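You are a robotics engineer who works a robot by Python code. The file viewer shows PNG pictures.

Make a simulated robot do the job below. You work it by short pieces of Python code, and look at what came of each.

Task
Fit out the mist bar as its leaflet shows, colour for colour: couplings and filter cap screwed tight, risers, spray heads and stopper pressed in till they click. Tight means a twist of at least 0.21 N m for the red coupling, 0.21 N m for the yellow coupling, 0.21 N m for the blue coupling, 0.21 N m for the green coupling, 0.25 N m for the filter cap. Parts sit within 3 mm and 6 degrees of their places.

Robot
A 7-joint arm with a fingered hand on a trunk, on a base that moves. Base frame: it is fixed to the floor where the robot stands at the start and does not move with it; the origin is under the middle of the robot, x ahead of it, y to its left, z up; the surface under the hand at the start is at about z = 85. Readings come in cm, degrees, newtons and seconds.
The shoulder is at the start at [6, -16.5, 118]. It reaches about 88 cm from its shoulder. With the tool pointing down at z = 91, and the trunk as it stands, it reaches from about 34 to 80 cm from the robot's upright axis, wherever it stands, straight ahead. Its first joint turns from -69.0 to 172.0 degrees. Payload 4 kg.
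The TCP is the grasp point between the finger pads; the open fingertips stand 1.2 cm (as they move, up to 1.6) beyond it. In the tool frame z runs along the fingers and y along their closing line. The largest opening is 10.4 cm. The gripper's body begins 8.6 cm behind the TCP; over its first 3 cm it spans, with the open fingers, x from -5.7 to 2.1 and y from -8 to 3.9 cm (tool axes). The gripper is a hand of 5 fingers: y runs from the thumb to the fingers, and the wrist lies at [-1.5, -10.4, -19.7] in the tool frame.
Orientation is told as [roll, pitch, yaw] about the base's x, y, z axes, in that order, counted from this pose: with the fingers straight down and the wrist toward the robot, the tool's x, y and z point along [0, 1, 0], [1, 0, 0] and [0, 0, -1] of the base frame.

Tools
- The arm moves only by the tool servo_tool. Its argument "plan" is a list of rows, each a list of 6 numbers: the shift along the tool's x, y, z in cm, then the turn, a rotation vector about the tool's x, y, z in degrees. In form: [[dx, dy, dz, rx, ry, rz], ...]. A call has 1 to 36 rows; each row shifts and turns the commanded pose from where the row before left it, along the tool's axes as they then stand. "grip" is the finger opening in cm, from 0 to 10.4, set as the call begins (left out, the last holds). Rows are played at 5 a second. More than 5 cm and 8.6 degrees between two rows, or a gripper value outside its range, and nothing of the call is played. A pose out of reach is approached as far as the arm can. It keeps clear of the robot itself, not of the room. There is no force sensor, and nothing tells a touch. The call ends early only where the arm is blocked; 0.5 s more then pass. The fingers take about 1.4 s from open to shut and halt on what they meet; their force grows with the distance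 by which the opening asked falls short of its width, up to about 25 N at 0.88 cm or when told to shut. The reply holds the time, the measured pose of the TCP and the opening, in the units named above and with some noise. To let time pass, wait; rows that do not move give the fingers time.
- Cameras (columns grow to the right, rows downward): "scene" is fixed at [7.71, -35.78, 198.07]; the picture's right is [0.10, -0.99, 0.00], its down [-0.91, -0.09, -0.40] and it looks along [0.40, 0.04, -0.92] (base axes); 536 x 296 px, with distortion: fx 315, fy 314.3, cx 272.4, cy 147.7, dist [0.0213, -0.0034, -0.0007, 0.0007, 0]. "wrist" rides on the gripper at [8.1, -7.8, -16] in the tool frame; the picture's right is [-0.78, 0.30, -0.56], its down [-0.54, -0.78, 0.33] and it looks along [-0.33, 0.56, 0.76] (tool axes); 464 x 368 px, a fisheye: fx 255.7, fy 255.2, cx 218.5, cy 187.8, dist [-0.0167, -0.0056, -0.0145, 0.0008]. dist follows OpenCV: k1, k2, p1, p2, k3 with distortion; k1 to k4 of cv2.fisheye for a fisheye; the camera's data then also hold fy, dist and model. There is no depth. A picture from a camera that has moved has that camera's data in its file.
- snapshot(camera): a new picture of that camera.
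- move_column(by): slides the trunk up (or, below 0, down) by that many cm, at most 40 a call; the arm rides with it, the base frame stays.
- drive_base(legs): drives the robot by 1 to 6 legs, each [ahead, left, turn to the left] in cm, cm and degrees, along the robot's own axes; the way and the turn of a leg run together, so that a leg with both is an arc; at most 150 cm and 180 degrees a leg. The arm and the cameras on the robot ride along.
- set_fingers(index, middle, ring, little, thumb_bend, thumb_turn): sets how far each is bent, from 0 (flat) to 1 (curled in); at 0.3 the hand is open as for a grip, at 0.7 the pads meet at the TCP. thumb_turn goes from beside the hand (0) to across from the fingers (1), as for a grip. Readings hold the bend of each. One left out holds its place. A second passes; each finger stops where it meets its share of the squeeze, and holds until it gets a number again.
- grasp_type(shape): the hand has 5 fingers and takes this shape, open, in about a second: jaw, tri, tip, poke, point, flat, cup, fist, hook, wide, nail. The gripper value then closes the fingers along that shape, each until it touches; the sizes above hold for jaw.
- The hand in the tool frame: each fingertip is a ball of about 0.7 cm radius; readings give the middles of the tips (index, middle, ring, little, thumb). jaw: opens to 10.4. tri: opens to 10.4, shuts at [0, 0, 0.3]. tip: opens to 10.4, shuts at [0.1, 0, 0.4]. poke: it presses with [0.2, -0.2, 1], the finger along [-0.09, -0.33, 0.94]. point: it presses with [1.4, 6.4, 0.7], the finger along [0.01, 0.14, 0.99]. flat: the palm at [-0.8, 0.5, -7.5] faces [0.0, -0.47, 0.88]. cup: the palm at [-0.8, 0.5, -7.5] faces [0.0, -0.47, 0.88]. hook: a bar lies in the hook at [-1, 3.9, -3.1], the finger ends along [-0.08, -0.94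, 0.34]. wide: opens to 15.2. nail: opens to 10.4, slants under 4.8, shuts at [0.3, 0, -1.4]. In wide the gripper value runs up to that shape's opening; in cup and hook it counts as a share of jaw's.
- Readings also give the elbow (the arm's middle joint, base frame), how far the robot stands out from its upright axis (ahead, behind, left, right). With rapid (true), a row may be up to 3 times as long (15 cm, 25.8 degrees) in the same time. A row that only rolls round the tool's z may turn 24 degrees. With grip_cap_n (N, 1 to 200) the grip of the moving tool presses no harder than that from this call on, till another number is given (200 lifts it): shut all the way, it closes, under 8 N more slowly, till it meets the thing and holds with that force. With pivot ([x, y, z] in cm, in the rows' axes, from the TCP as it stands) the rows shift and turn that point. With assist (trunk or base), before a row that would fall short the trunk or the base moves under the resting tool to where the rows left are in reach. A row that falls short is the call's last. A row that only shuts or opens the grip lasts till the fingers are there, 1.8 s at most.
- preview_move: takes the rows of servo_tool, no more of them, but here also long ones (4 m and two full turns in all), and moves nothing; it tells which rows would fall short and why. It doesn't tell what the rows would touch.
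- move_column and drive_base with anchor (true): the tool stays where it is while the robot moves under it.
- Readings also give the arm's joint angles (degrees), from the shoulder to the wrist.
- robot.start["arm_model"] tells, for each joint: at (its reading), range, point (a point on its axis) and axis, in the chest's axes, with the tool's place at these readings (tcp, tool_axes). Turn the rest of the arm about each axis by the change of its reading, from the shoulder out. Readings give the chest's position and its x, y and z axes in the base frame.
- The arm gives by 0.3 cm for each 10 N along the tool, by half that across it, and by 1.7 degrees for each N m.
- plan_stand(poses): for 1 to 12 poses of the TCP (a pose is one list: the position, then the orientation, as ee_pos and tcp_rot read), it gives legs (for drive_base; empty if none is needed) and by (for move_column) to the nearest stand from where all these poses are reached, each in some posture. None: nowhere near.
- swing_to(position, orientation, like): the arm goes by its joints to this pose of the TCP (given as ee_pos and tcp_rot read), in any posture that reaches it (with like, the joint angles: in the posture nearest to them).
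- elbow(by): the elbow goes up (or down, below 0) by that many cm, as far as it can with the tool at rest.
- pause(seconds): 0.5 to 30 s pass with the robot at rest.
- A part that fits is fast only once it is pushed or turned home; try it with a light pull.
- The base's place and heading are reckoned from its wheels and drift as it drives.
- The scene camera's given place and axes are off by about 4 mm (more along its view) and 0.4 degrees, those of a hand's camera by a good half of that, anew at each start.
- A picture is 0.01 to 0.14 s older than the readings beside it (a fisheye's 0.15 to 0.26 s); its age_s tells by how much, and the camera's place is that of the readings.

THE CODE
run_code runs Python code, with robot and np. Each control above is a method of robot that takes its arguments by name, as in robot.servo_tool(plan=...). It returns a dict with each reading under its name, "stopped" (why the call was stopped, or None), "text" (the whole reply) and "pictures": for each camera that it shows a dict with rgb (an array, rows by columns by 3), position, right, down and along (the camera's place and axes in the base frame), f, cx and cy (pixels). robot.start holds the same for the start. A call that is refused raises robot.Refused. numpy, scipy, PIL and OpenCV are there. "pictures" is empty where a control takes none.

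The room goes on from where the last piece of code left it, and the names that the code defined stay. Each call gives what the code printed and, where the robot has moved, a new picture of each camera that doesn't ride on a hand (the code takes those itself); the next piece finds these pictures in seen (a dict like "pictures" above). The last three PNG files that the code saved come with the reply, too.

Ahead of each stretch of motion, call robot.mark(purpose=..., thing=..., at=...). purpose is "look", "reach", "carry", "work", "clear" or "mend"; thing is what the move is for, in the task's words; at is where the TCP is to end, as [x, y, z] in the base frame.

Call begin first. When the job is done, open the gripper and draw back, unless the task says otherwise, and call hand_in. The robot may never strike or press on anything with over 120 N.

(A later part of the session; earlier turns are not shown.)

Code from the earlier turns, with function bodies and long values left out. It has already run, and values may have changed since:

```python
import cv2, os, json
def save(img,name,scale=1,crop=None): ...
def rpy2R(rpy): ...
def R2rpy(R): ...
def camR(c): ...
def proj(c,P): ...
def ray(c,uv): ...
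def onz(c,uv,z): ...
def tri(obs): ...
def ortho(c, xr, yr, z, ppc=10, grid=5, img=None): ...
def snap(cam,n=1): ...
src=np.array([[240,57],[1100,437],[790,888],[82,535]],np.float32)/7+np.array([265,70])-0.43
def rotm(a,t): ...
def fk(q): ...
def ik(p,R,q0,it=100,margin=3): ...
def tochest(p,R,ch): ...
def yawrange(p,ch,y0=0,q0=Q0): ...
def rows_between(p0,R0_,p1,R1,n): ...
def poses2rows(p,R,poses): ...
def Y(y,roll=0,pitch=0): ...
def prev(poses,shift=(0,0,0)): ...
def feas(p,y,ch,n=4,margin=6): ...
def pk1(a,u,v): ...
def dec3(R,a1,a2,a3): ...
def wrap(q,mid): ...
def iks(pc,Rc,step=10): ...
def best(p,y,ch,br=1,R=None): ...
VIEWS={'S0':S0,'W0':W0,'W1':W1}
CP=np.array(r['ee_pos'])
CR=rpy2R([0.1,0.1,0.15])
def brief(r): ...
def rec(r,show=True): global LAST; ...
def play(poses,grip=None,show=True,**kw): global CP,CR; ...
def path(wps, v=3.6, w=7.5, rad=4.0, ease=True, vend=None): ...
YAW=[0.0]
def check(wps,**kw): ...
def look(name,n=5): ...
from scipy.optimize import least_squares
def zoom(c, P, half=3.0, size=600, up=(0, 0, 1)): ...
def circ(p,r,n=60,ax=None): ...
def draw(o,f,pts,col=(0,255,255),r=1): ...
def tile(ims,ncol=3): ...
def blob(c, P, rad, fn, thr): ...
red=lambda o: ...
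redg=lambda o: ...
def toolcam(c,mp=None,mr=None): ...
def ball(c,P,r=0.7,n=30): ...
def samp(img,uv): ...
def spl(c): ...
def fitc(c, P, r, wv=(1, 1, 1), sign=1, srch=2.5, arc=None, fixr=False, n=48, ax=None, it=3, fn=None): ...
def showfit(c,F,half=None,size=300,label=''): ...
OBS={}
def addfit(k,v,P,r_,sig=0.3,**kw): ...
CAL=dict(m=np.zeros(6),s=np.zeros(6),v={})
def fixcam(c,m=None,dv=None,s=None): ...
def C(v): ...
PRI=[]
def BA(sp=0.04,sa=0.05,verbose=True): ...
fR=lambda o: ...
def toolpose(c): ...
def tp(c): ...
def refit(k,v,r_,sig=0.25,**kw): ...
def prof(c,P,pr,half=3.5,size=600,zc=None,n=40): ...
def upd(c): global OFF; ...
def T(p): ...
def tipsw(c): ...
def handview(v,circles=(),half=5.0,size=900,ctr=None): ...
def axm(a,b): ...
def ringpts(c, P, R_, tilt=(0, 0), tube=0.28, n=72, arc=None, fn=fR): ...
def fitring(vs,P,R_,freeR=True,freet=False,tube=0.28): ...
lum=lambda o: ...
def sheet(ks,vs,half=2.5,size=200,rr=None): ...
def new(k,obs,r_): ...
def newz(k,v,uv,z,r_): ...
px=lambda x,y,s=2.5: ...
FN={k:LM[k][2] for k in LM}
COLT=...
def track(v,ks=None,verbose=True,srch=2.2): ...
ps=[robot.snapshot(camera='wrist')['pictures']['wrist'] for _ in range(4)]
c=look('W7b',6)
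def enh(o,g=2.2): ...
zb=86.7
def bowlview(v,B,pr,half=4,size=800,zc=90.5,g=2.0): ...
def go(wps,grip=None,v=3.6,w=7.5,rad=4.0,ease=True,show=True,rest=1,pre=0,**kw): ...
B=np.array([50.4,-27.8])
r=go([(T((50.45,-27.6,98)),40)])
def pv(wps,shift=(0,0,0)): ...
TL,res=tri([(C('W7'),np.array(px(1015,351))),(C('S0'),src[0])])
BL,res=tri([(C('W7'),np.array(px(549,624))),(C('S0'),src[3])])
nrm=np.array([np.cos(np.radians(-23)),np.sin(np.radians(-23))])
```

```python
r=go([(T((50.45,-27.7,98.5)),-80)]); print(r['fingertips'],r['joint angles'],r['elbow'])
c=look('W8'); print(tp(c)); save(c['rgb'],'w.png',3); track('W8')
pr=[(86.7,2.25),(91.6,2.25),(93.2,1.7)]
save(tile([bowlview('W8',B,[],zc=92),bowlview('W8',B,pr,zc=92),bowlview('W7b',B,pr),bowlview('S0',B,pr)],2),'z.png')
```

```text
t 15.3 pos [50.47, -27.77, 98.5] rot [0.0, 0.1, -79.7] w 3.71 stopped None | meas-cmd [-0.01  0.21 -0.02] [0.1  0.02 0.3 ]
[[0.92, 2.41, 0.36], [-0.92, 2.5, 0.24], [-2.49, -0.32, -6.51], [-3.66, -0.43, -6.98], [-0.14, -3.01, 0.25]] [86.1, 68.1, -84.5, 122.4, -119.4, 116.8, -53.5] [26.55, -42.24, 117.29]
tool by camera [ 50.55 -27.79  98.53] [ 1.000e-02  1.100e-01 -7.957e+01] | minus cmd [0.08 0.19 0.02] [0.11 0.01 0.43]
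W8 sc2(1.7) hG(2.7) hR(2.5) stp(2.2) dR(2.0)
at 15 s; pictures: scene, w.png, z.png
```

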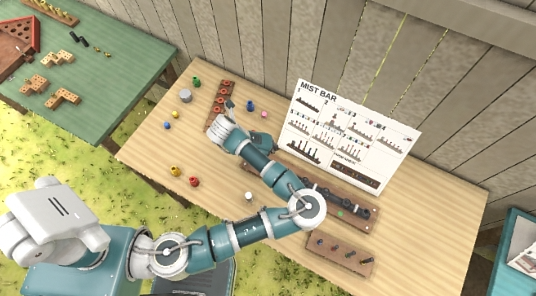

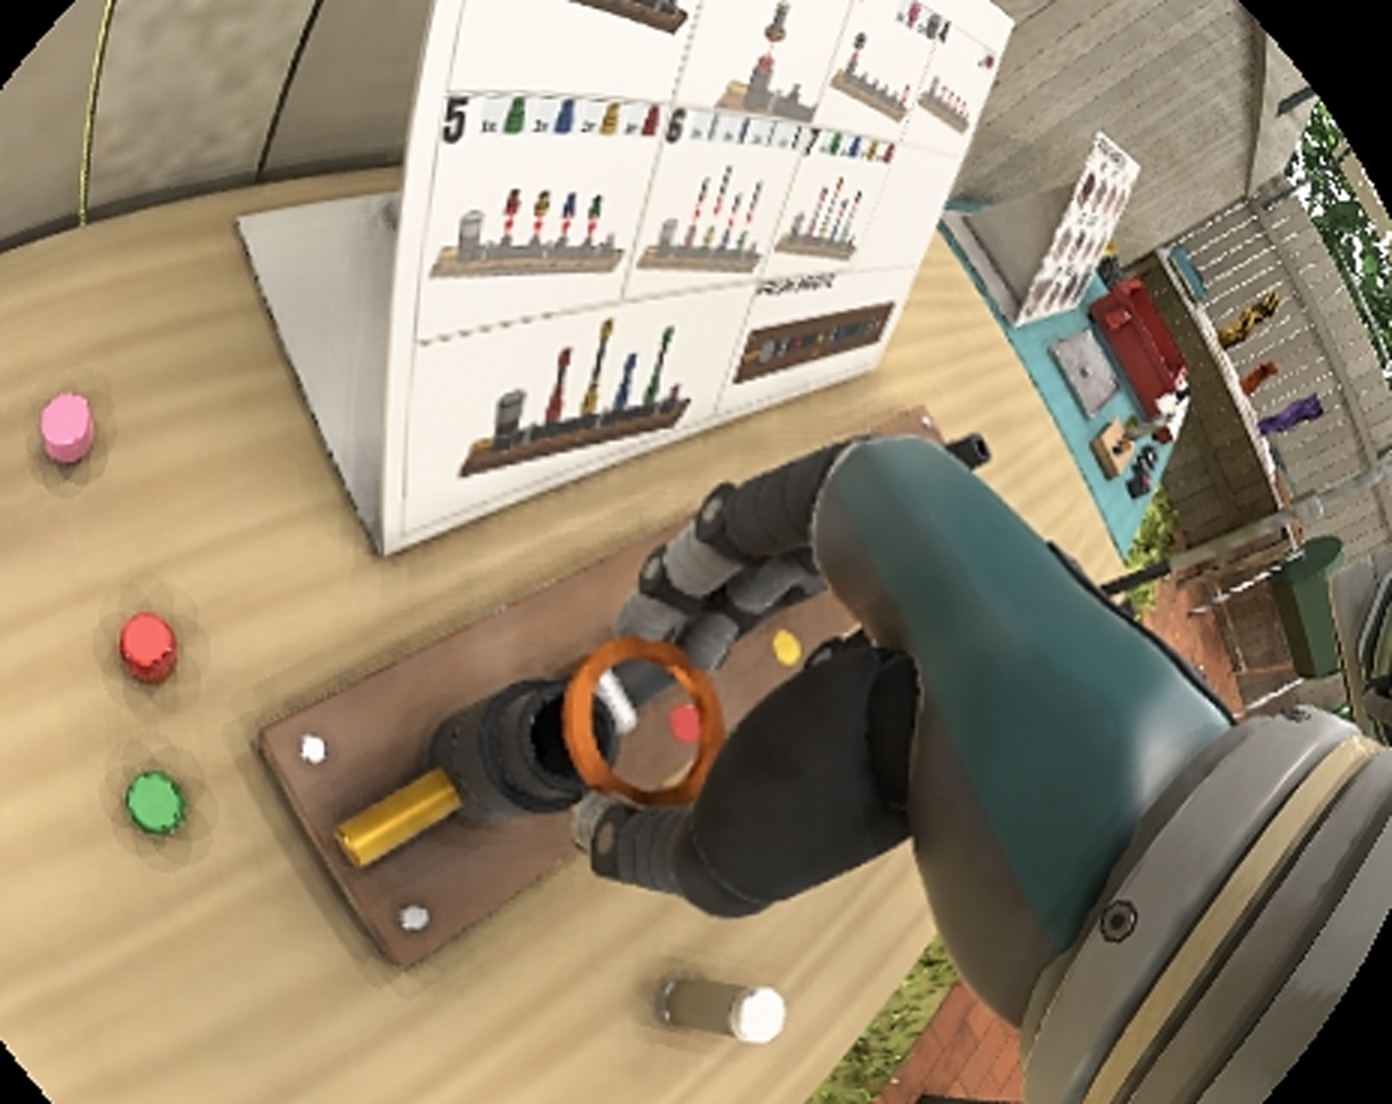

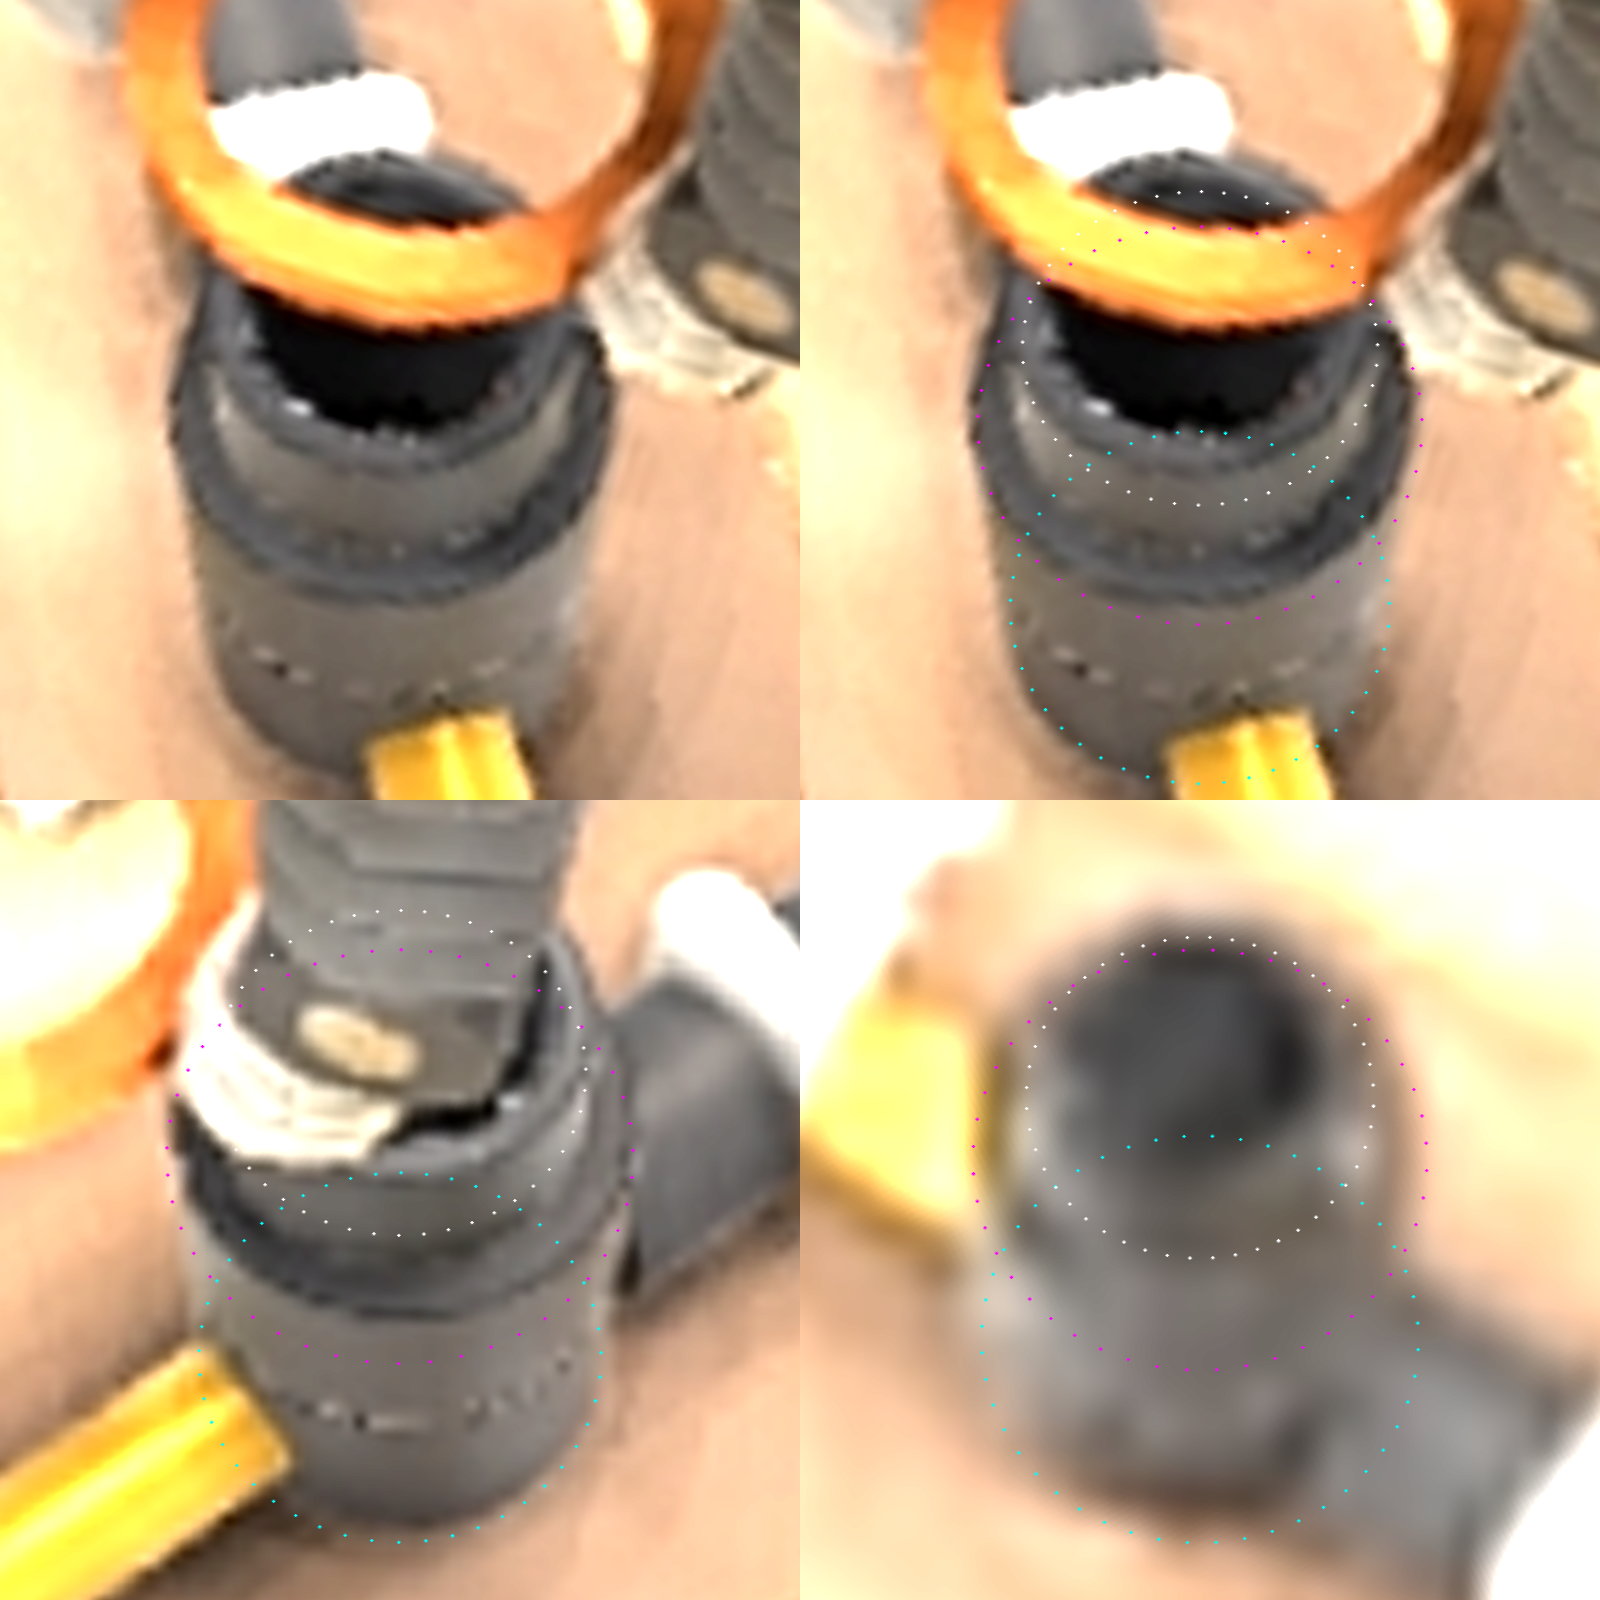

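```python
track('W8',srch=3.5)
newz('dY','W8',px(787,647,3),86.9,0.8); FN['dY']=lambda o:o[...,0]+o[...,1]-o[...,2]
new('str',[('W8',px(764,1014,3)),('S0',px(745,587,3))],1.2); FN['str']=lambda o:o[...,2]; COLT['str']=lambda q:q.min()>200
track('W8',srch=3.5); track('S0'); track('S2')
PRI.append(lambda D:(D['dY'][2]-D['dR'][2])/0.02)
BA(sp=0.06)
for v in CAL['v']: print(v,np.round(CAL['v'][v],2))
vv=np.array([np.sin(np.radians(23)),np.cos(np.radians(23)),0]); 
TRr=onz(C('S0'),src[1],TL[2]); print(TRr,np.degrees(np.arctan2(*(TL-TRr)[:2])))
ex=(TRr-TL); ey=(BL-TL); gx=np.linspace(-0.01,1.01,1500); gy=np.linspace(-0.01,1.01,1060)
G=TL+gx[None,:,None]*ex+gy[:,None,None]*ey; c8=snap('wrist',12); c8=fixcam(c8,dv=CAL['v']['W8']); uv=proj(c8,G).astype(np.float32)
save(cv2.remap(c8['rgb'],uv[...,0],uv[...,1],cv2.INTER_LANCZOS4),'leaf.png')
```

```text
W8 sc2(1.7) stp(2.2) dR(2.0)
dY [ 40.66 -42.57  86.9 ]
str [ 36.13 -24.62  90.63] [array([-0.03,  0.18]), array([ 0.07, -0.01])]
W8 sc2(1.7) stp(2.2) dR(2.0) str(0.7)
S0 w2(0.1) w3(0.0) w4(0.1) hY(0.3) hB(0.2) cGh(0.3) sc1(0.2) stp(0.1) cBh(0.5) dR(0.2) dY(0.8) str(0.4)
S2 w1(0.0) w2(0.1) w3(0.0) w4(0.1) hY(0.3) hB(0.3) cap(0.2) cGh(0.3) sc1(0.4) stp(0.2) cBh(0.5) dY(0.7) str(0.4)
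mount [-0.111 -0.124  0.194 -0.094  0.032 -0.013] sd [0.062 0.056 0.111 0.104 0.111 0.104]
scene [ 0.17 -0.11  0.04 -0.13 -0.12  0.08]
chi 0.5311305903507871
   cBh [ 74.64 -19.97  89.6 ] sd [0.14 0.1  0.15] n 2
   cGh [84.32  4.33 89.61] sd [0.12 0.09 0.15] n 8
   cap [77.    7.3  88.49] sd [0.1  0.08 0.14] n 8
    dR [ 43.68 -35.35  86.64] sd [0.08 0.11 0.18] n 3
    dY [ 40.57 -42.68  86.64] sd [0.17 0.18 0.18] n 1
    hB [62.72 12.07 87.52] sd [0.09 0.08 0.13] n 5
    hG [ 59.06 -18.73  87.51] sd [0.06 0.08 0.13] n 6
    hR [ 62.83 -22.79  87.54] sd [0.07 0.08 0.13] n 5
    hY [67.91  9.75 87.53] sd [0.09 0.07 0.13] n 8
     o [65.52 -5.91 86.62] sd [0.09 0.11 0.26] n 3
   sc1 [ 55.82 -24.12  86.83] sd [0.07 0.09 0.15] n 5
   sc2 [ 49.41 -21.43  86.84] sd [0.06 0.07 0.15] n 2
   stp [ 71.38 -26.02  87.68] sd [0.12 0.1  0.19] n 4
   str [ 36.34 -24.66  90.73] sd [0.15 0.1  0.2 ] n 2
    w1 [71.98 -6.58 86.68] sd [0.08 0.07 0.13] n 5
    w2 [76.44 -7.3  86.69] sd [0.08 0.08 0.13] n 8
    w3 [80.92 -7.87 86.69] sd [0.09 0.08 0.13] n 7
    w4 [85.39 -8.45 86.69] sd [0.1  0.09 0.13] n 7
bad []
W0 [-0.06 -0.06 -0.01  0.    0.   -0.07]
W1 [-0.    0.04 -0.04  0.03  0.01  0.02]
W2 [ 0.1  -0.03 -0.02  0.01 -0.04 -0.03]
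W3 [-0.01 -0.    0.18 -0.05  0.01  0.09]
W4 [-0.02 -0.01  0.16 -0.01  0.   -0.01]
W6 [ 0.    0.09 -0.18  0.03  0.02  0.02]
W7 [-0.04 -0.03 -0.01 -0.    0.   -0.06]
W7b [-0.02 -0.03 -0.02 -0.02  0.02 -0.05]
W8 [-0.02 -0.03 -0.01 -0.01  0.   -0.01]
[ 55.97365928 -77.070878   111.60484179] 22.727528055570886
at 15 s; pictures: leaf.png
```

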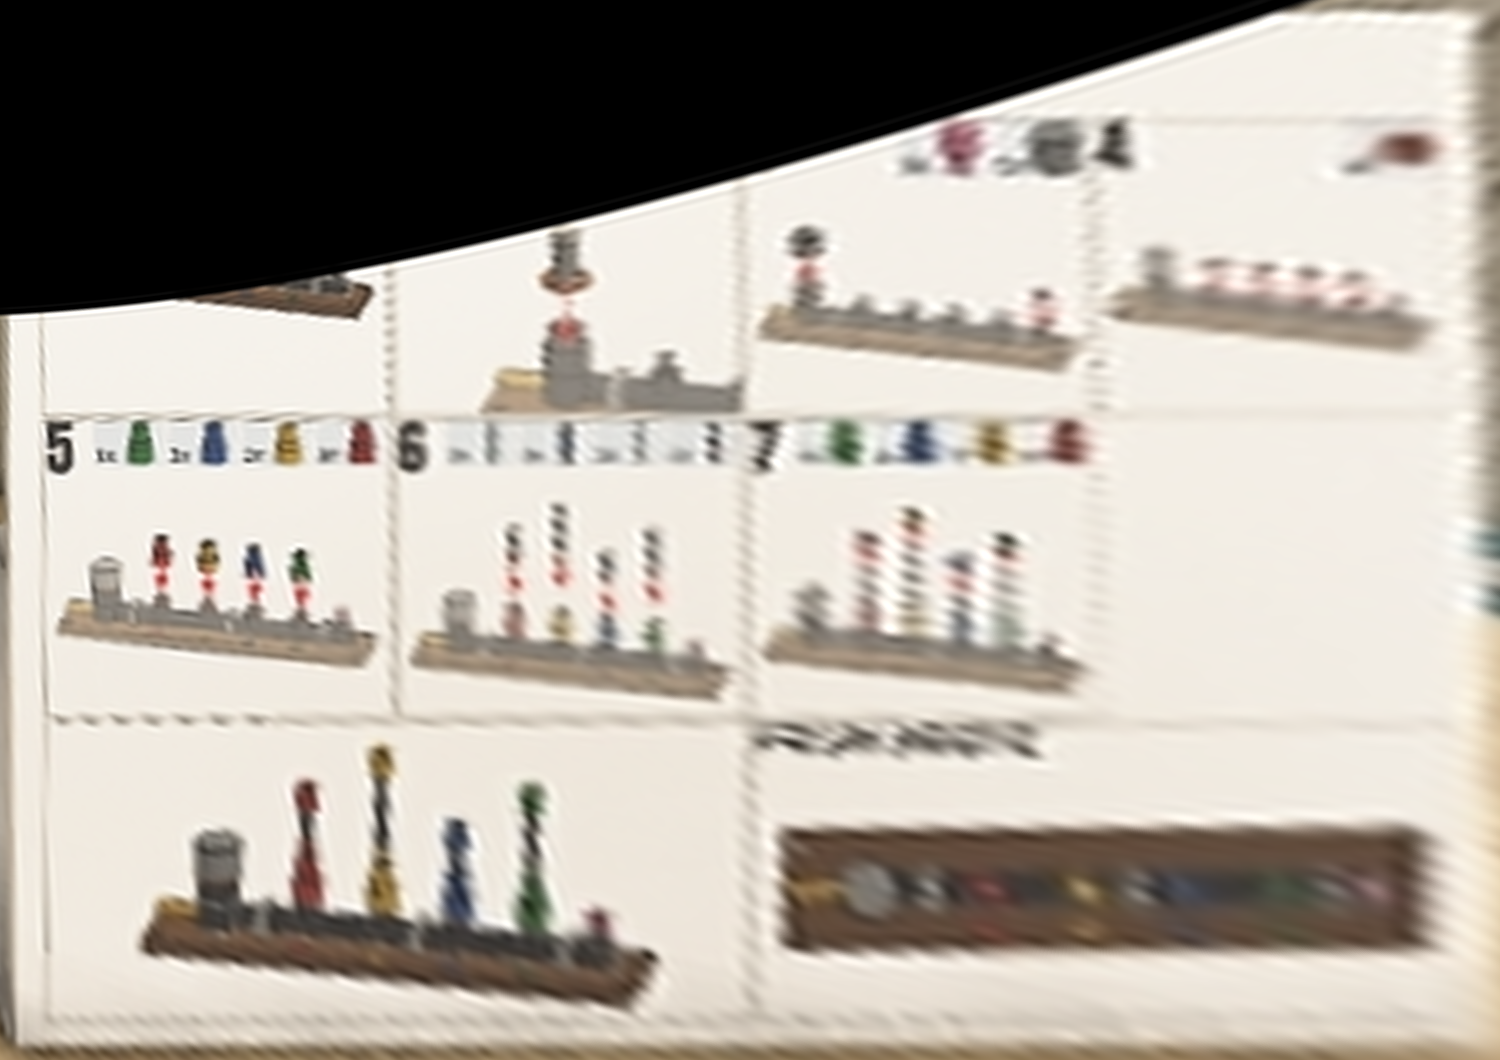

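```python
def edges(c,P,r_,arcs,sign=0,fn=lum,srch=1.5,step=6,ax=None):
    img=spl(c); P=np.array(P,float); ax=np.eye(3) if ax is None else ax; d=ax.T@(c['position']-P); a0=np.arctan2(d[1],d[0])
    t=a0+np.radians(np.concatenate([np.arange(lo,hi+1e-6,step) for lo,hi in arcs])); U0=np.stack([np.cos(t),np.sin(t),0*t],-1); U=U0@ax.T
    uv=proj(c,P+r_*U); Tn=proj(c,P+r_*U+0.01*np.cross(ax[:,2],U))-uv; N=np.c_[Tn[:,1],-Tn[:,0]]; N/=np.linalg.norm(N,axis=1)[:,None]
    N*=np.sign((N*(proj(c,P+(r_+0.01)*U)-uv)).sum(1))[:,None]
    s=np.arange(-srch-0.5,srch+0.51,0.1); pr=samp(img,uv[:,None]+s[None,:,None]*N[:,None])
    if sign==0: g=np.linalg.norm(pr[:,:-10]-pr[:,10:],axis=-1)
    else: val=fn(pr); g=(val[:,:-10]-val[:,10:])*sign
    j=g.argmax(1); gm=g.max(1); ok=(j>0)&(j<g.shape[1]-1)&(gm>0.3*np.median(gm))&(gm>0)
    return U0[ok],(uv+s[5:-5][j][:,None]*N)[ok],N[ok]
def fitbody(xy,circs,spec,fix=(),its=(2.2,1.4,1.0),tie=None,tilt=False,t0=(0,0),zref=None):
    # circs: {name:[z,r]}; spec: [(view,name,arcs,sign[,fn])]; positive arcs run to the right in the zoomed view
    names=list(circs); x=np.r_[xy[:2],np.ravel([circs[k] for k in names]),t0].astype(float); x0=x.copy()
    zr=np.mean([circs[k][0] for k in names]) if zref is None else zref
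    w=np.full(len(x),0.05); w[-2:]=0.02 if tilt else 50
    for f in fix: w[2+2*names.index(f[:-2])+(f[-1]=='r')]=200
    def ctr(y,i): return np.array([y[0],y[1],zr])+axm(*y[-2:])[:,2]*(y[2+2*i]-zr)
    cams={s[0]:C(s[0]) for s in spec}
    for sr in its:
        D=[]
        for s in spec:
            i=names.index(s[1]); D.append((cams[s[0]],i)+edges(cams[s[0]],ctr(x,i),x[3+2*i],s[2],s[3],s[4] if len(s)>4 else lum,sr,ax=axm(*x[-2:])))
        def res(y):
            A=axm(*y[-2:]); out=[((proj(c,ctr(y,i)+y[3+2*i]*U@A.T)-E)*N).sum(1) for c,i,U,E,N in D if len(U)]
            if tie: out.append(np.array(tie({k:y[2+2*i:4+2*i] for i,k in enumerate(names)}))*200)
            return np.r_[np.concatenate(out),(y-x0)*w]
        o=least_squares(res,x,loss='soft_l1',f_scale=0.25); x=o.x
    sd=np.sqrt(np.diag(np.linalg.inv(o.jac.T@o.jac)))*0.5
    out=dict(xy=x[:2],c={k:x[2+2*i:4+2*i] for i,k in enumerate(names)},tilt=x[-2:],sd=sd,e=np.median(np.abs(o.fun[:-len(x)]))*1.5,D=D,ctr={k:ctr(x,i) for i,k in enumerate(names)})
    print('xy',np.round(x[:2],3),'sd',np.round(sd[:2],3),{k:tuple(np.round(v,2).tolist()) for k,v in out['c'].items()},'tilt',np.round(x[-2:],1),'e %.2f'%out['e'])
    return out
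def showbody(v,F,half=3.5,size=600,g=1.0,extra=()):
    ctr=np.mean(list(F['ctr'].values()),0); o,f,_=zoom(C(v),ctr,half,size); o=enh(o,g)
    cols=[(0,255,255),(255,0,255),(255,255,255),(255,255,0),(0,255,0),(255,128,0)]
    for i,(k,(z,r_)) in enumerate(F['c'].items()): draw(o,f,circ(F['ctr'][k],r_,40,axm(*F['tilt'])),cols[i%6])
    for P,r_ in extra: draw(o,f,circ(P,r_,40),(255,0,0))
    return o
FB=fitbody([50.6,-27.85],{'sh':[91.9,2.25],'top':[93.7,1.72],'in':[93.7,1.35],'base':[86.64,2.25]},
 [('W8','sh',[(-95,95)],-1),('W8','top',[(-70,70),(165,200)],0),('W8','in',[(-70,70)],-1),('W8','base',[(-80,-20),(55,80)],-1),
  ('W7','sh',[(-80,130)],-1),('W7','top',[(10,130)],0),('W7','base',[(-10,80)],-1)],its=(3,2,1.2,1),tie=lambda d:[d['top'][0]-d['in'][0]])
p,R=toolpose(VIEWS['W8'])
def ringfit(v,P,ro=2.33,ri=1.76,th=0.4,fix=('to_r','ti_r'),tilt=True,arcs=None):
    a=arcs or dict(out_far=[(100,125),(215,265)],out_near=[(-80,20)],inn=[(-180,180)])
    return fitbody(P,{'to':[P[2],ro],'ti':[P[2],ri],'bo':[P[2]-th,ro],'bi':[P[2]-th,ri]},
      [(v,'to',a['out_far'],0),(v,'bo',a['out_near'],0),(v,'ti',[(-75,75)],0),(v,'bi',[(110,250)],0)],fix=fix,tilt=tilt,its=(2.5,1.6,1.2),
      tie=lambda d:[d['to'][0]-d['ti'][0],d['bo'][0]-d['bi'][0],d['to'][1]-d['bo'][1],d['ti'][1]-d['bi'][1]]+([d['to'][0]-d['bo'][0]-th] if fix else []))
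FS=ringfit('W4',np.array([65.52,-5.91,86.6]),fix=(),tilt=False,arcs=dict(out_far=[(120,265)],out_near=[(-80,80)]))
save(tile([showbody('W8',FB,4.2,g=2),showbody('W7',FB,4.2,g=2),showbody('W4',FS,3),zoom(C('W8'),p,3.5)[0]],2),'z.png')
```

```text
xy [ 50.503 -27.887] sd [0.009 0.016] {'sh': (92.24, 2.21), 'top': (94.06, 1.72), 'in': (94.06, 1.27), 'base': (86.78, 2.21)} tilt [ 0. -0.] e 0.26
xy [65.523 -5.911] sd [1.938 2.62 ] {'to': (86.6, 2.29), 'ti': (86.6, 1.76), 'bo': (86.2, 2.29), 'bi': (86.2, 1.76)} tilt [-0.  0.] e 0.23
at 15 s; pictures: z.png
```

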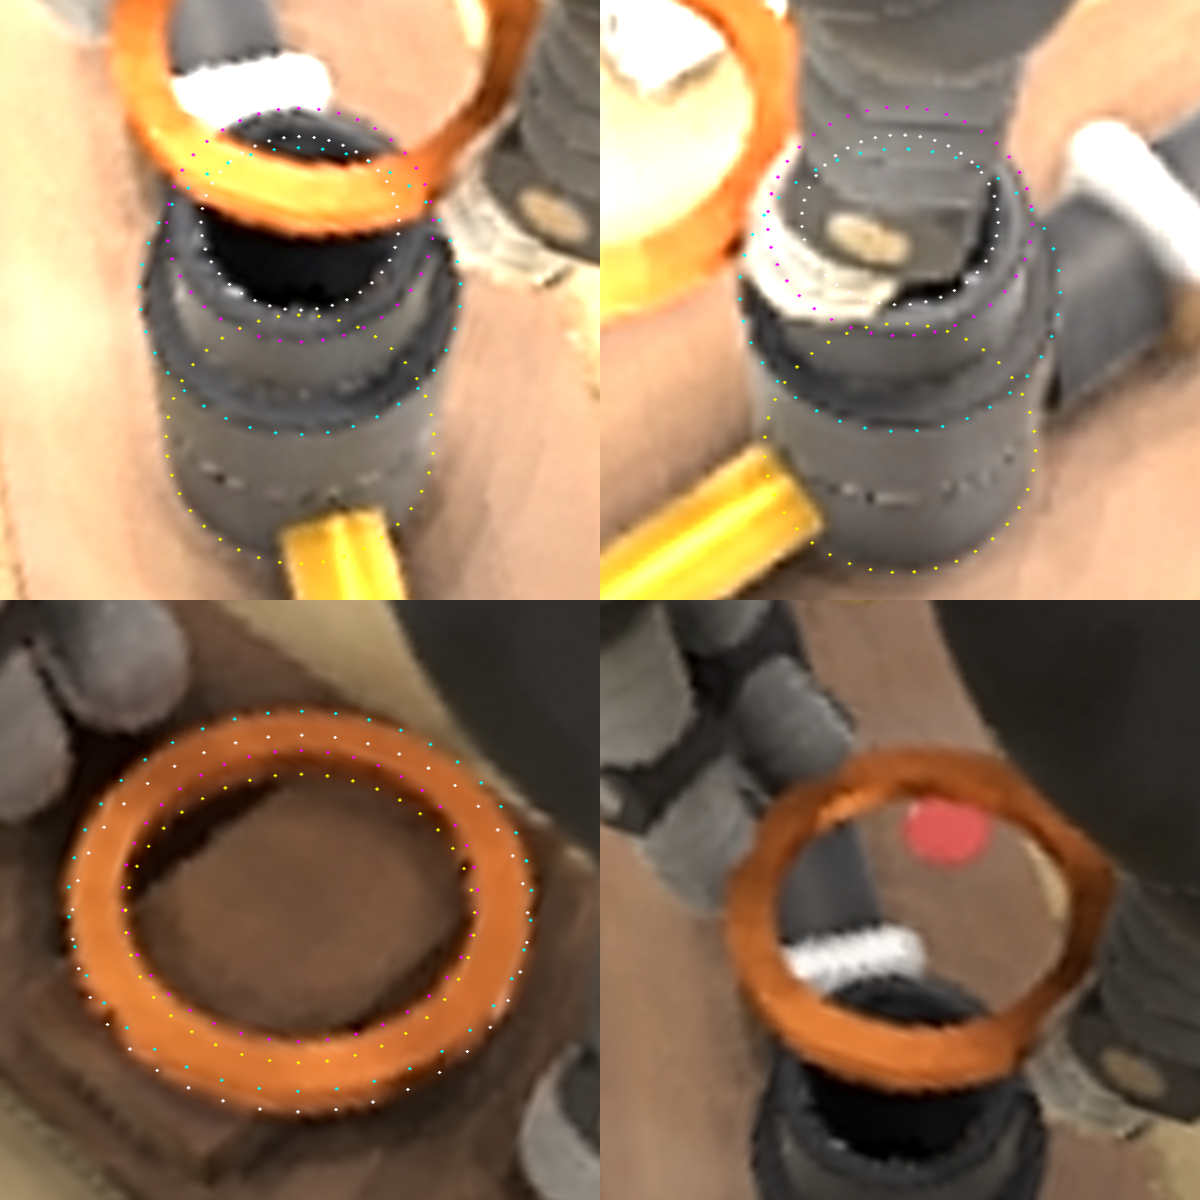

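```python
ims=[]
for v in ['W6','W7','W8']:
    c=C(v); p,R=toolpose(VIEWS[v]); dv=CAL['v'][v]; p=p+dv[:3]
    for tl in (False,True):
        F=ringfit(v,p+R@[-0.15,-0.2,-0.1],ro=2.29,ri=1.76,tilt=tl,arcs=dict(out_far=[(150,265)],out_near=[(-80,30)]))
        mid=(F['ctr']['to']+F['ctr']['bo'])/2; print(v,'in tool',np.round(R.T@(mid-p),2),'axis in tool',np.round(np.degrees(R.T@axm(*F['tilt'])[:,2])[:2],1))
        ims.append(showbody(v,F,3,600,g=1.3))
save(tile(ims[0::2]+ims[1::2],3),'z.png')
```

```text
xy [65.348 -6.269] sd [0.031 0.036] {'to': (90.15, 2.29), 'ti': (90.15, 1.76), 'bo': (89.75, 2.29), 'bi': (89.75, 1.76)} tilt [ 0. -0.] e 0.32
W6 in tool [-0.26 -0.03  0.5 ] axis in tool [-0.  0.]
xy [65.227 -6.127] sd [0.045 0.062] {'to': (90.42, 2.29), 'ti': (90.42, 1.76), 'bo': (90.02, 2.29), 'bi': (90.02, 1.76)} tilt [ 2.3 -0.2] e 0.24
W6 in tool [-0.13 -0.17  0.23] axis in tool [-2.3  0.2]
xy [ 52.367 -24.589] sd [0.036 0.03 ] {'to': (99.64, 2.29), 'ti': (99.64, 1.76), 'bo': (99.24, 2.29), 'bi': (99.24, 1.76)} tilt [ 0. -0.] e 0.44
W7 in tool [-0.3  -0.04  0.48] axis in tool [ 0.2 -0.2]
xy [ 52.258 -24.508] sd [0.062 0.059] {'to': (99.85, 2.29), 'ti': (99.85, 1.76), 'bo': (99.45, 2.29), 'bi': (99.45, 1.76)} tilt [2.5 0.1] e 0.26
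W7 in tool [-0.2  -0.15  0.28] axis in tool [-2.3 -0.3]
xy [ 50.356 -27.606] sd [0.026 0.034] {'to': (98.62, 2.29), 'ti': (98.62, 1.76), 'bo': (98.22, 2.29), 'bi': (98.22, 1.76)} tilt [0. 0.] e 0.28
W8 in tool [-0.14 -0.23  0.1 ] axis in tool [ 0.  -0.1]
xy [ 50.357 -27.607] sd [0.047 0.067] {'to': (98.62, 2.29), 'ti': (98.62, 1.76), 'bo': (98.22, 2.29), 'bi': (98.22, 1.76)} tilt [0.2 0.8] e 0.25
W8 in tool [-0.13 -0.23  0.1 ] axis in tool [0.7 0.2]
at 15 s; pictures: z.png
```

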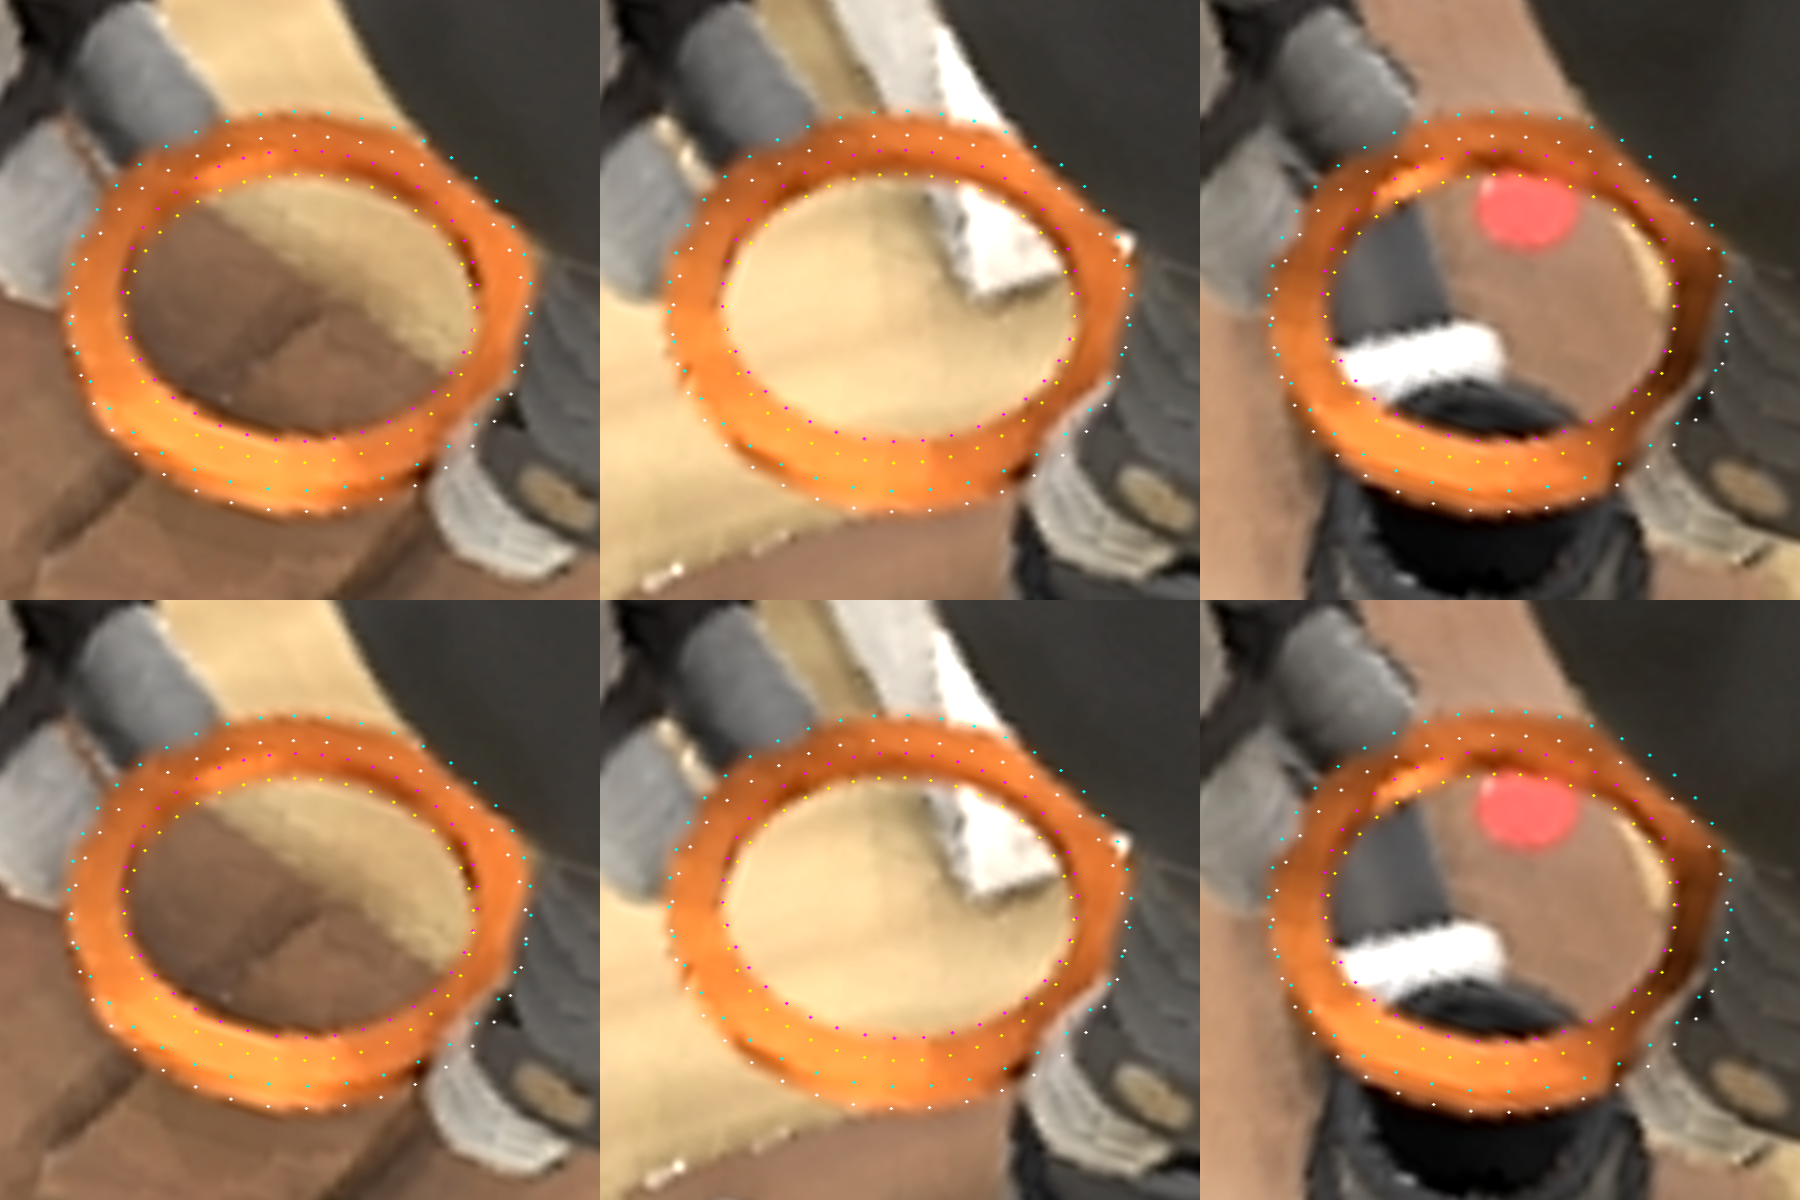

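```python
B=FB['xy'].copy(); upd(VIEWS['W8'])
def tcp_for(target,inhand,yaw): return np.array(target,float)-Y(yaw)@np.array(inhand,float)
IH=np.array([-0.14,-0.21,0.35])
r=go([(T(tcp_for((B[0],B[1],94.45),IH,-105)),-105)],v=2,rest=2); print(r['fingertips'],r['joint angles'])
c=look('W9'); print(tp(c)); track('W9',srch=3)
p,R=toolpose(c)
F=ringfit('W9',p+R@[-0.15,-0.2,-0.1],ro=2.29,ri=1.76,tilt=True,arcs=dict(out_far=[(150,265)],out_near=[(-80,30)]))
mid=(F['ctr']['to']+F['ctr']['bo'])/2; print('in tool',np.round(R.T@(mid-p),2))
save(tile([showbody('W9',FB,3.6,800,g=2),showbody('W9',F,3.6,800,g=2,extra=[(FB['ctr']['top'],1.72)])],2),'z.png'); save(c['rgb'],'w.png',2.5)
```

```text
t 16.8 pos [50.47, -27.97, 95.06] rot [0.0, 0.3, -104.9] w 3.69 stopped None | meas-cmd [-0.04  0.35  0.28] [ 0.29 -0.08  0.1 ]
[[0.92, 2.41, 0.36], [-0.87, 2.35, 0.3], [-2.49, -0.32, -6.51], [-3.66, -0.43, -6.98], [-0.05, -2.95, 0.28]] [96.4, 61.9, -103.0, 112.8, -106.1, 115.6, -27.0]
tool by camera [ 50.55 -28.14  94.87] [ 8.0000e-02  1.4000e-01 -1.0481e+02] | minus cmd [0.04 0.18 0.09] [ 0.11 -0.11  0.19]
W9 sc1(2.1) sc2(1.1) hG(2.0) hR(1.8) str(1.0)
xy [ 50.466 -27.92 ] sd [0.059 0.038] {'to': (94.85, 2.29), 'ti': (94.85, 1.76), 'bo': (94.45, 2.29), 'bi': (94.45, 1.76)} tilt [-0.1  1. ] e 0.20
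in tool [-0.14 -0.19  0.22]
at 17 s; pictures: scene, z.png, w.png
```

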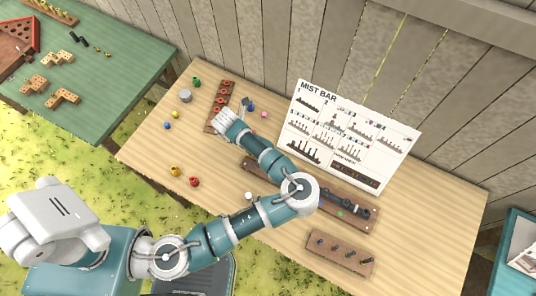

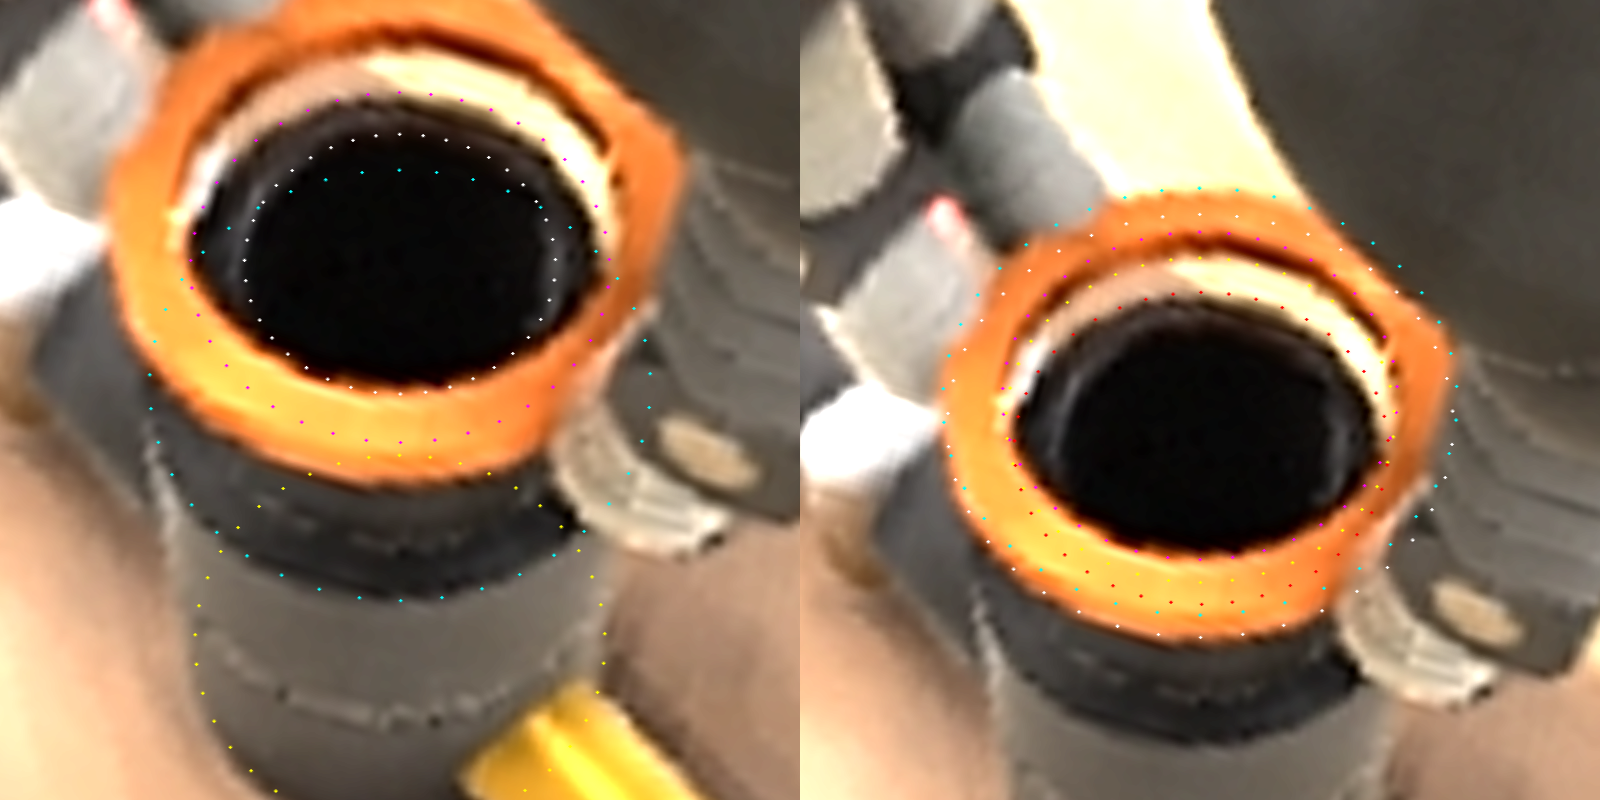

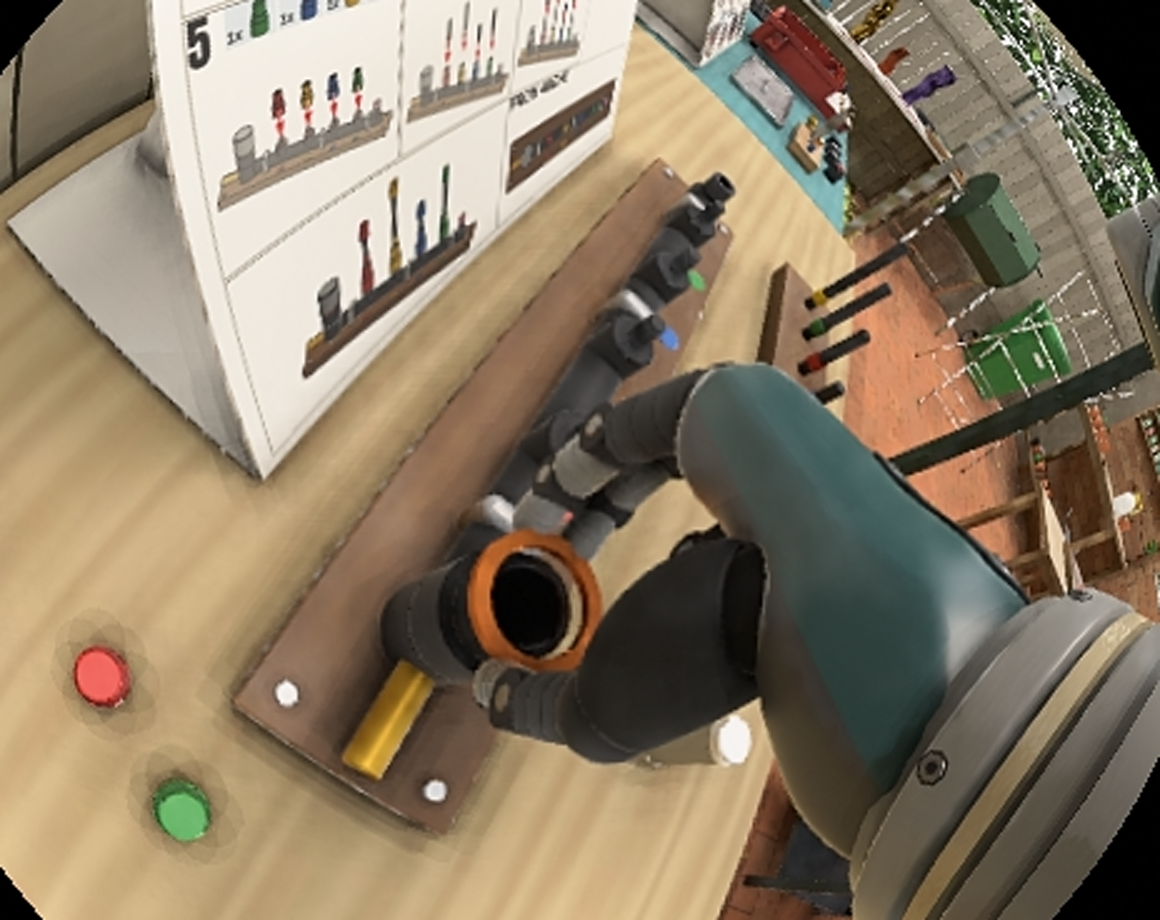

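```python
F9=fitbody(B,{k:list(FB['c'][k]) for k in('sh','top','in','base')},[('W9','sh',[(-80,20)],-1),('W9','top',[(100,260)],-1),('W9','base',[(-90,-30)],-1)],fix=('sh_z','sh_r','top_z','in_z','in_r','base_z','base_r'),its=(2,1.2,1))
d=F9['xy']-F['xy']; print('shift',d)
p0=CP+[d[0],d[1],0]
r=go([(p0+[0,0,-0.2],-105),(p0+[0,0,-1.75],-105)],v=0.45,rad=0.1,rest=1)
c=look('W10'); print(tp(c))
save(tile([showbody('W10',F9,3.6,800,g=1.6)],1),'z.png')
```

```text
xy [ 50.533 -27.94 ] sd [0.017 0.015] {'sh': (92.24, 2.21), 'top': (94.06, 1.69), 'in': (94.06, 1.27), 'base': (86.78, 2.21)} tilt [-0. -0.] e 0.33
shift [ 0.06721013 -0.01992248]
t 18.4 pos [50.58, -28.17, 93.49] rot [0.1, 0.3, -104.9] w 3.10 stopped None | meas-cmd [0.   0.17 0.46] [ 0.26 -0.17  0.1 ]
tool by camera [ 50.6  -28.08  93.42] [ 5.0000e-02  2.4000e-01 -1.0484e+02] | minus cmd [0.03 0.25 0.39] [ 0.22 -0.11  0.16]
at 19 s; pictures: scene, z.png
```

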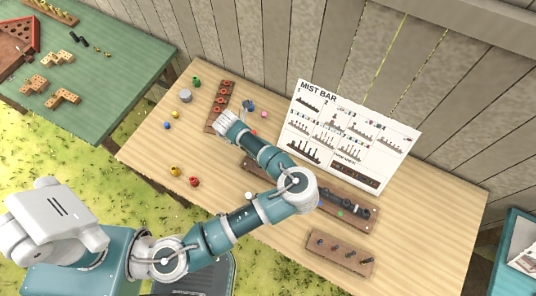

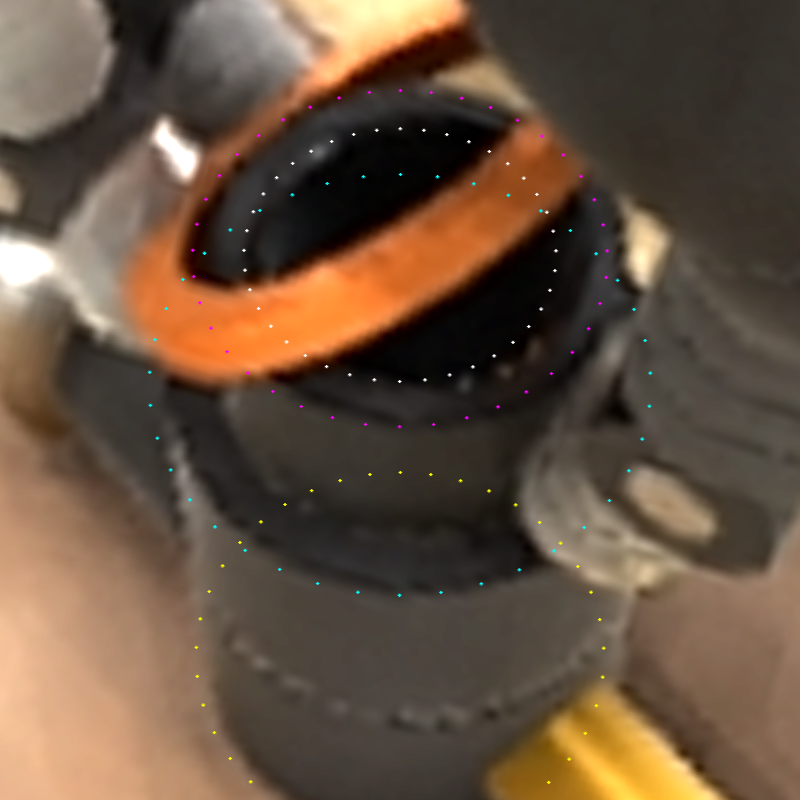

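```python
print(LAST['fingertips'],LAST['bend']); print(np.round(tipsw(VIEWS['W10']),2), np.round(np.linalg.norm(tipsw(VIEWS['W10'])[:,:2]-F9['xy'],axis=1),2))
c=C('W10'); o,f,inv=zoom(c,np.mean(list(F9['ctr'].values()),0),3.6,800)
# hand-picked silhouette points of the ring in the last zoom
outer=[(126,290),(135,335),(175,372),(220,383),(300,362),(380,325),(460,275),(540,215),(585,175),(160,230),(330,55),(420,15)]
inner=[(185,268),(215,290),(280,275),(360,243),(440,190),(520,125)]
Po=ray(c,inv(np.array(outer,float))); Pi=ray(c,inv(np.array(inner,float)))
def ringmodel(x,ro=2.29,ri=1.76,th=0.4):
    A=axm(x[3],x[4]); return [circ(x[:3]+A[:,2]*h,r_,240,A) for h,r_ in((th/2,ro),(-th/2,ro),(th/2,ri),(-th/2,ri))]
def res(x):
    M=[f(m) for m in ringmodel(x)]
    hull=cv2.convexHull(np.vstack(M[:2]).astype(np.float32))
    a=[cv2.pointPolygonTest(hull,(float(u),float(v)),True) for u,v in outer]
    b=[cv2.pointPolygonTest(M[2].astype(np.float32),(float(u),float(v)),True) for u,v in inner]
    return np.array(a+b)
bestf=None
for a0 in (-40,0,40):
  for b0 in (-40,0,40):
    o_=least_squares(res,np.r_[F9['xy'],94.6,a0,b0],diff_step=None,x_scale=[.1,.1,.1,3,3],jac=lambda x:np.array([(res(x+e)-res(x-e))/(2*e.sum()) for e in np.diag([.01,.01,.01,.3,.3])]).T,loss='soft_l1',f_scale=4)
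    print(np.round(o_.x,2),round(o_.cost,1))
    if bestf is None or o_.cost<bestf.cost: bestf=o_
x=bestf.x; o,f,inv=zoom(c,[50.5,-27.9,94.2],5,900); o=enh(o,1.6)
for m in ringmodel(x): draw(o,f,m[::5])
for t in tipsw(VIEWS['W10'])[[0,1,4]]: draw(o,f,ball(c,t),(255,255,0))
save(o,'z.png')
```

```text
[[0.94, 1.9, 0.36], [-0.93, 2.13, 0.39], [-2.49, -0.32, -6.51], [-3.66, -0.43, -6.98], [-0.1, -2.55, 0.3]] [0.61, 0.59, 1.0, 1.0, 0.57, 1.0]
[[ 51.03 -30.16  93.05]
 [ 49.16 -29.9   93.02]
 [ 48.27 -27.16  99.93]
 [ 47.16 -26.76 100.4 ]
 [ 51.16 -25.59  93.13]] [2.27 2.4  2.4  3.57 2.43]
[  49.5   -28.96   93.2  -140.34   13.27] 900.3
[ 50.85 -27.85  95.67  42.26  -7.82] 64.0
[ 49.91 -28.5   93.72 -86.84  49.26] 1018.3
[ 50.85 -27.85  95.67  42.27  -7.82] 64.0
[ 49.5  -28.95  93.21 218.06 -20.68] 900.3
[ 49.5  -28.96  93.2  218.06 -20.62] 900.3
[ 52.06 -26.84  97.67  65.21 -33.55] 210.7
[ 50.85 -27.85  95.67  42.26  -7.82] 64.0
[ 50.85 -27.85  95.67  42.27  -7.82] 64.0
at 19 s; pictures: z.png
```

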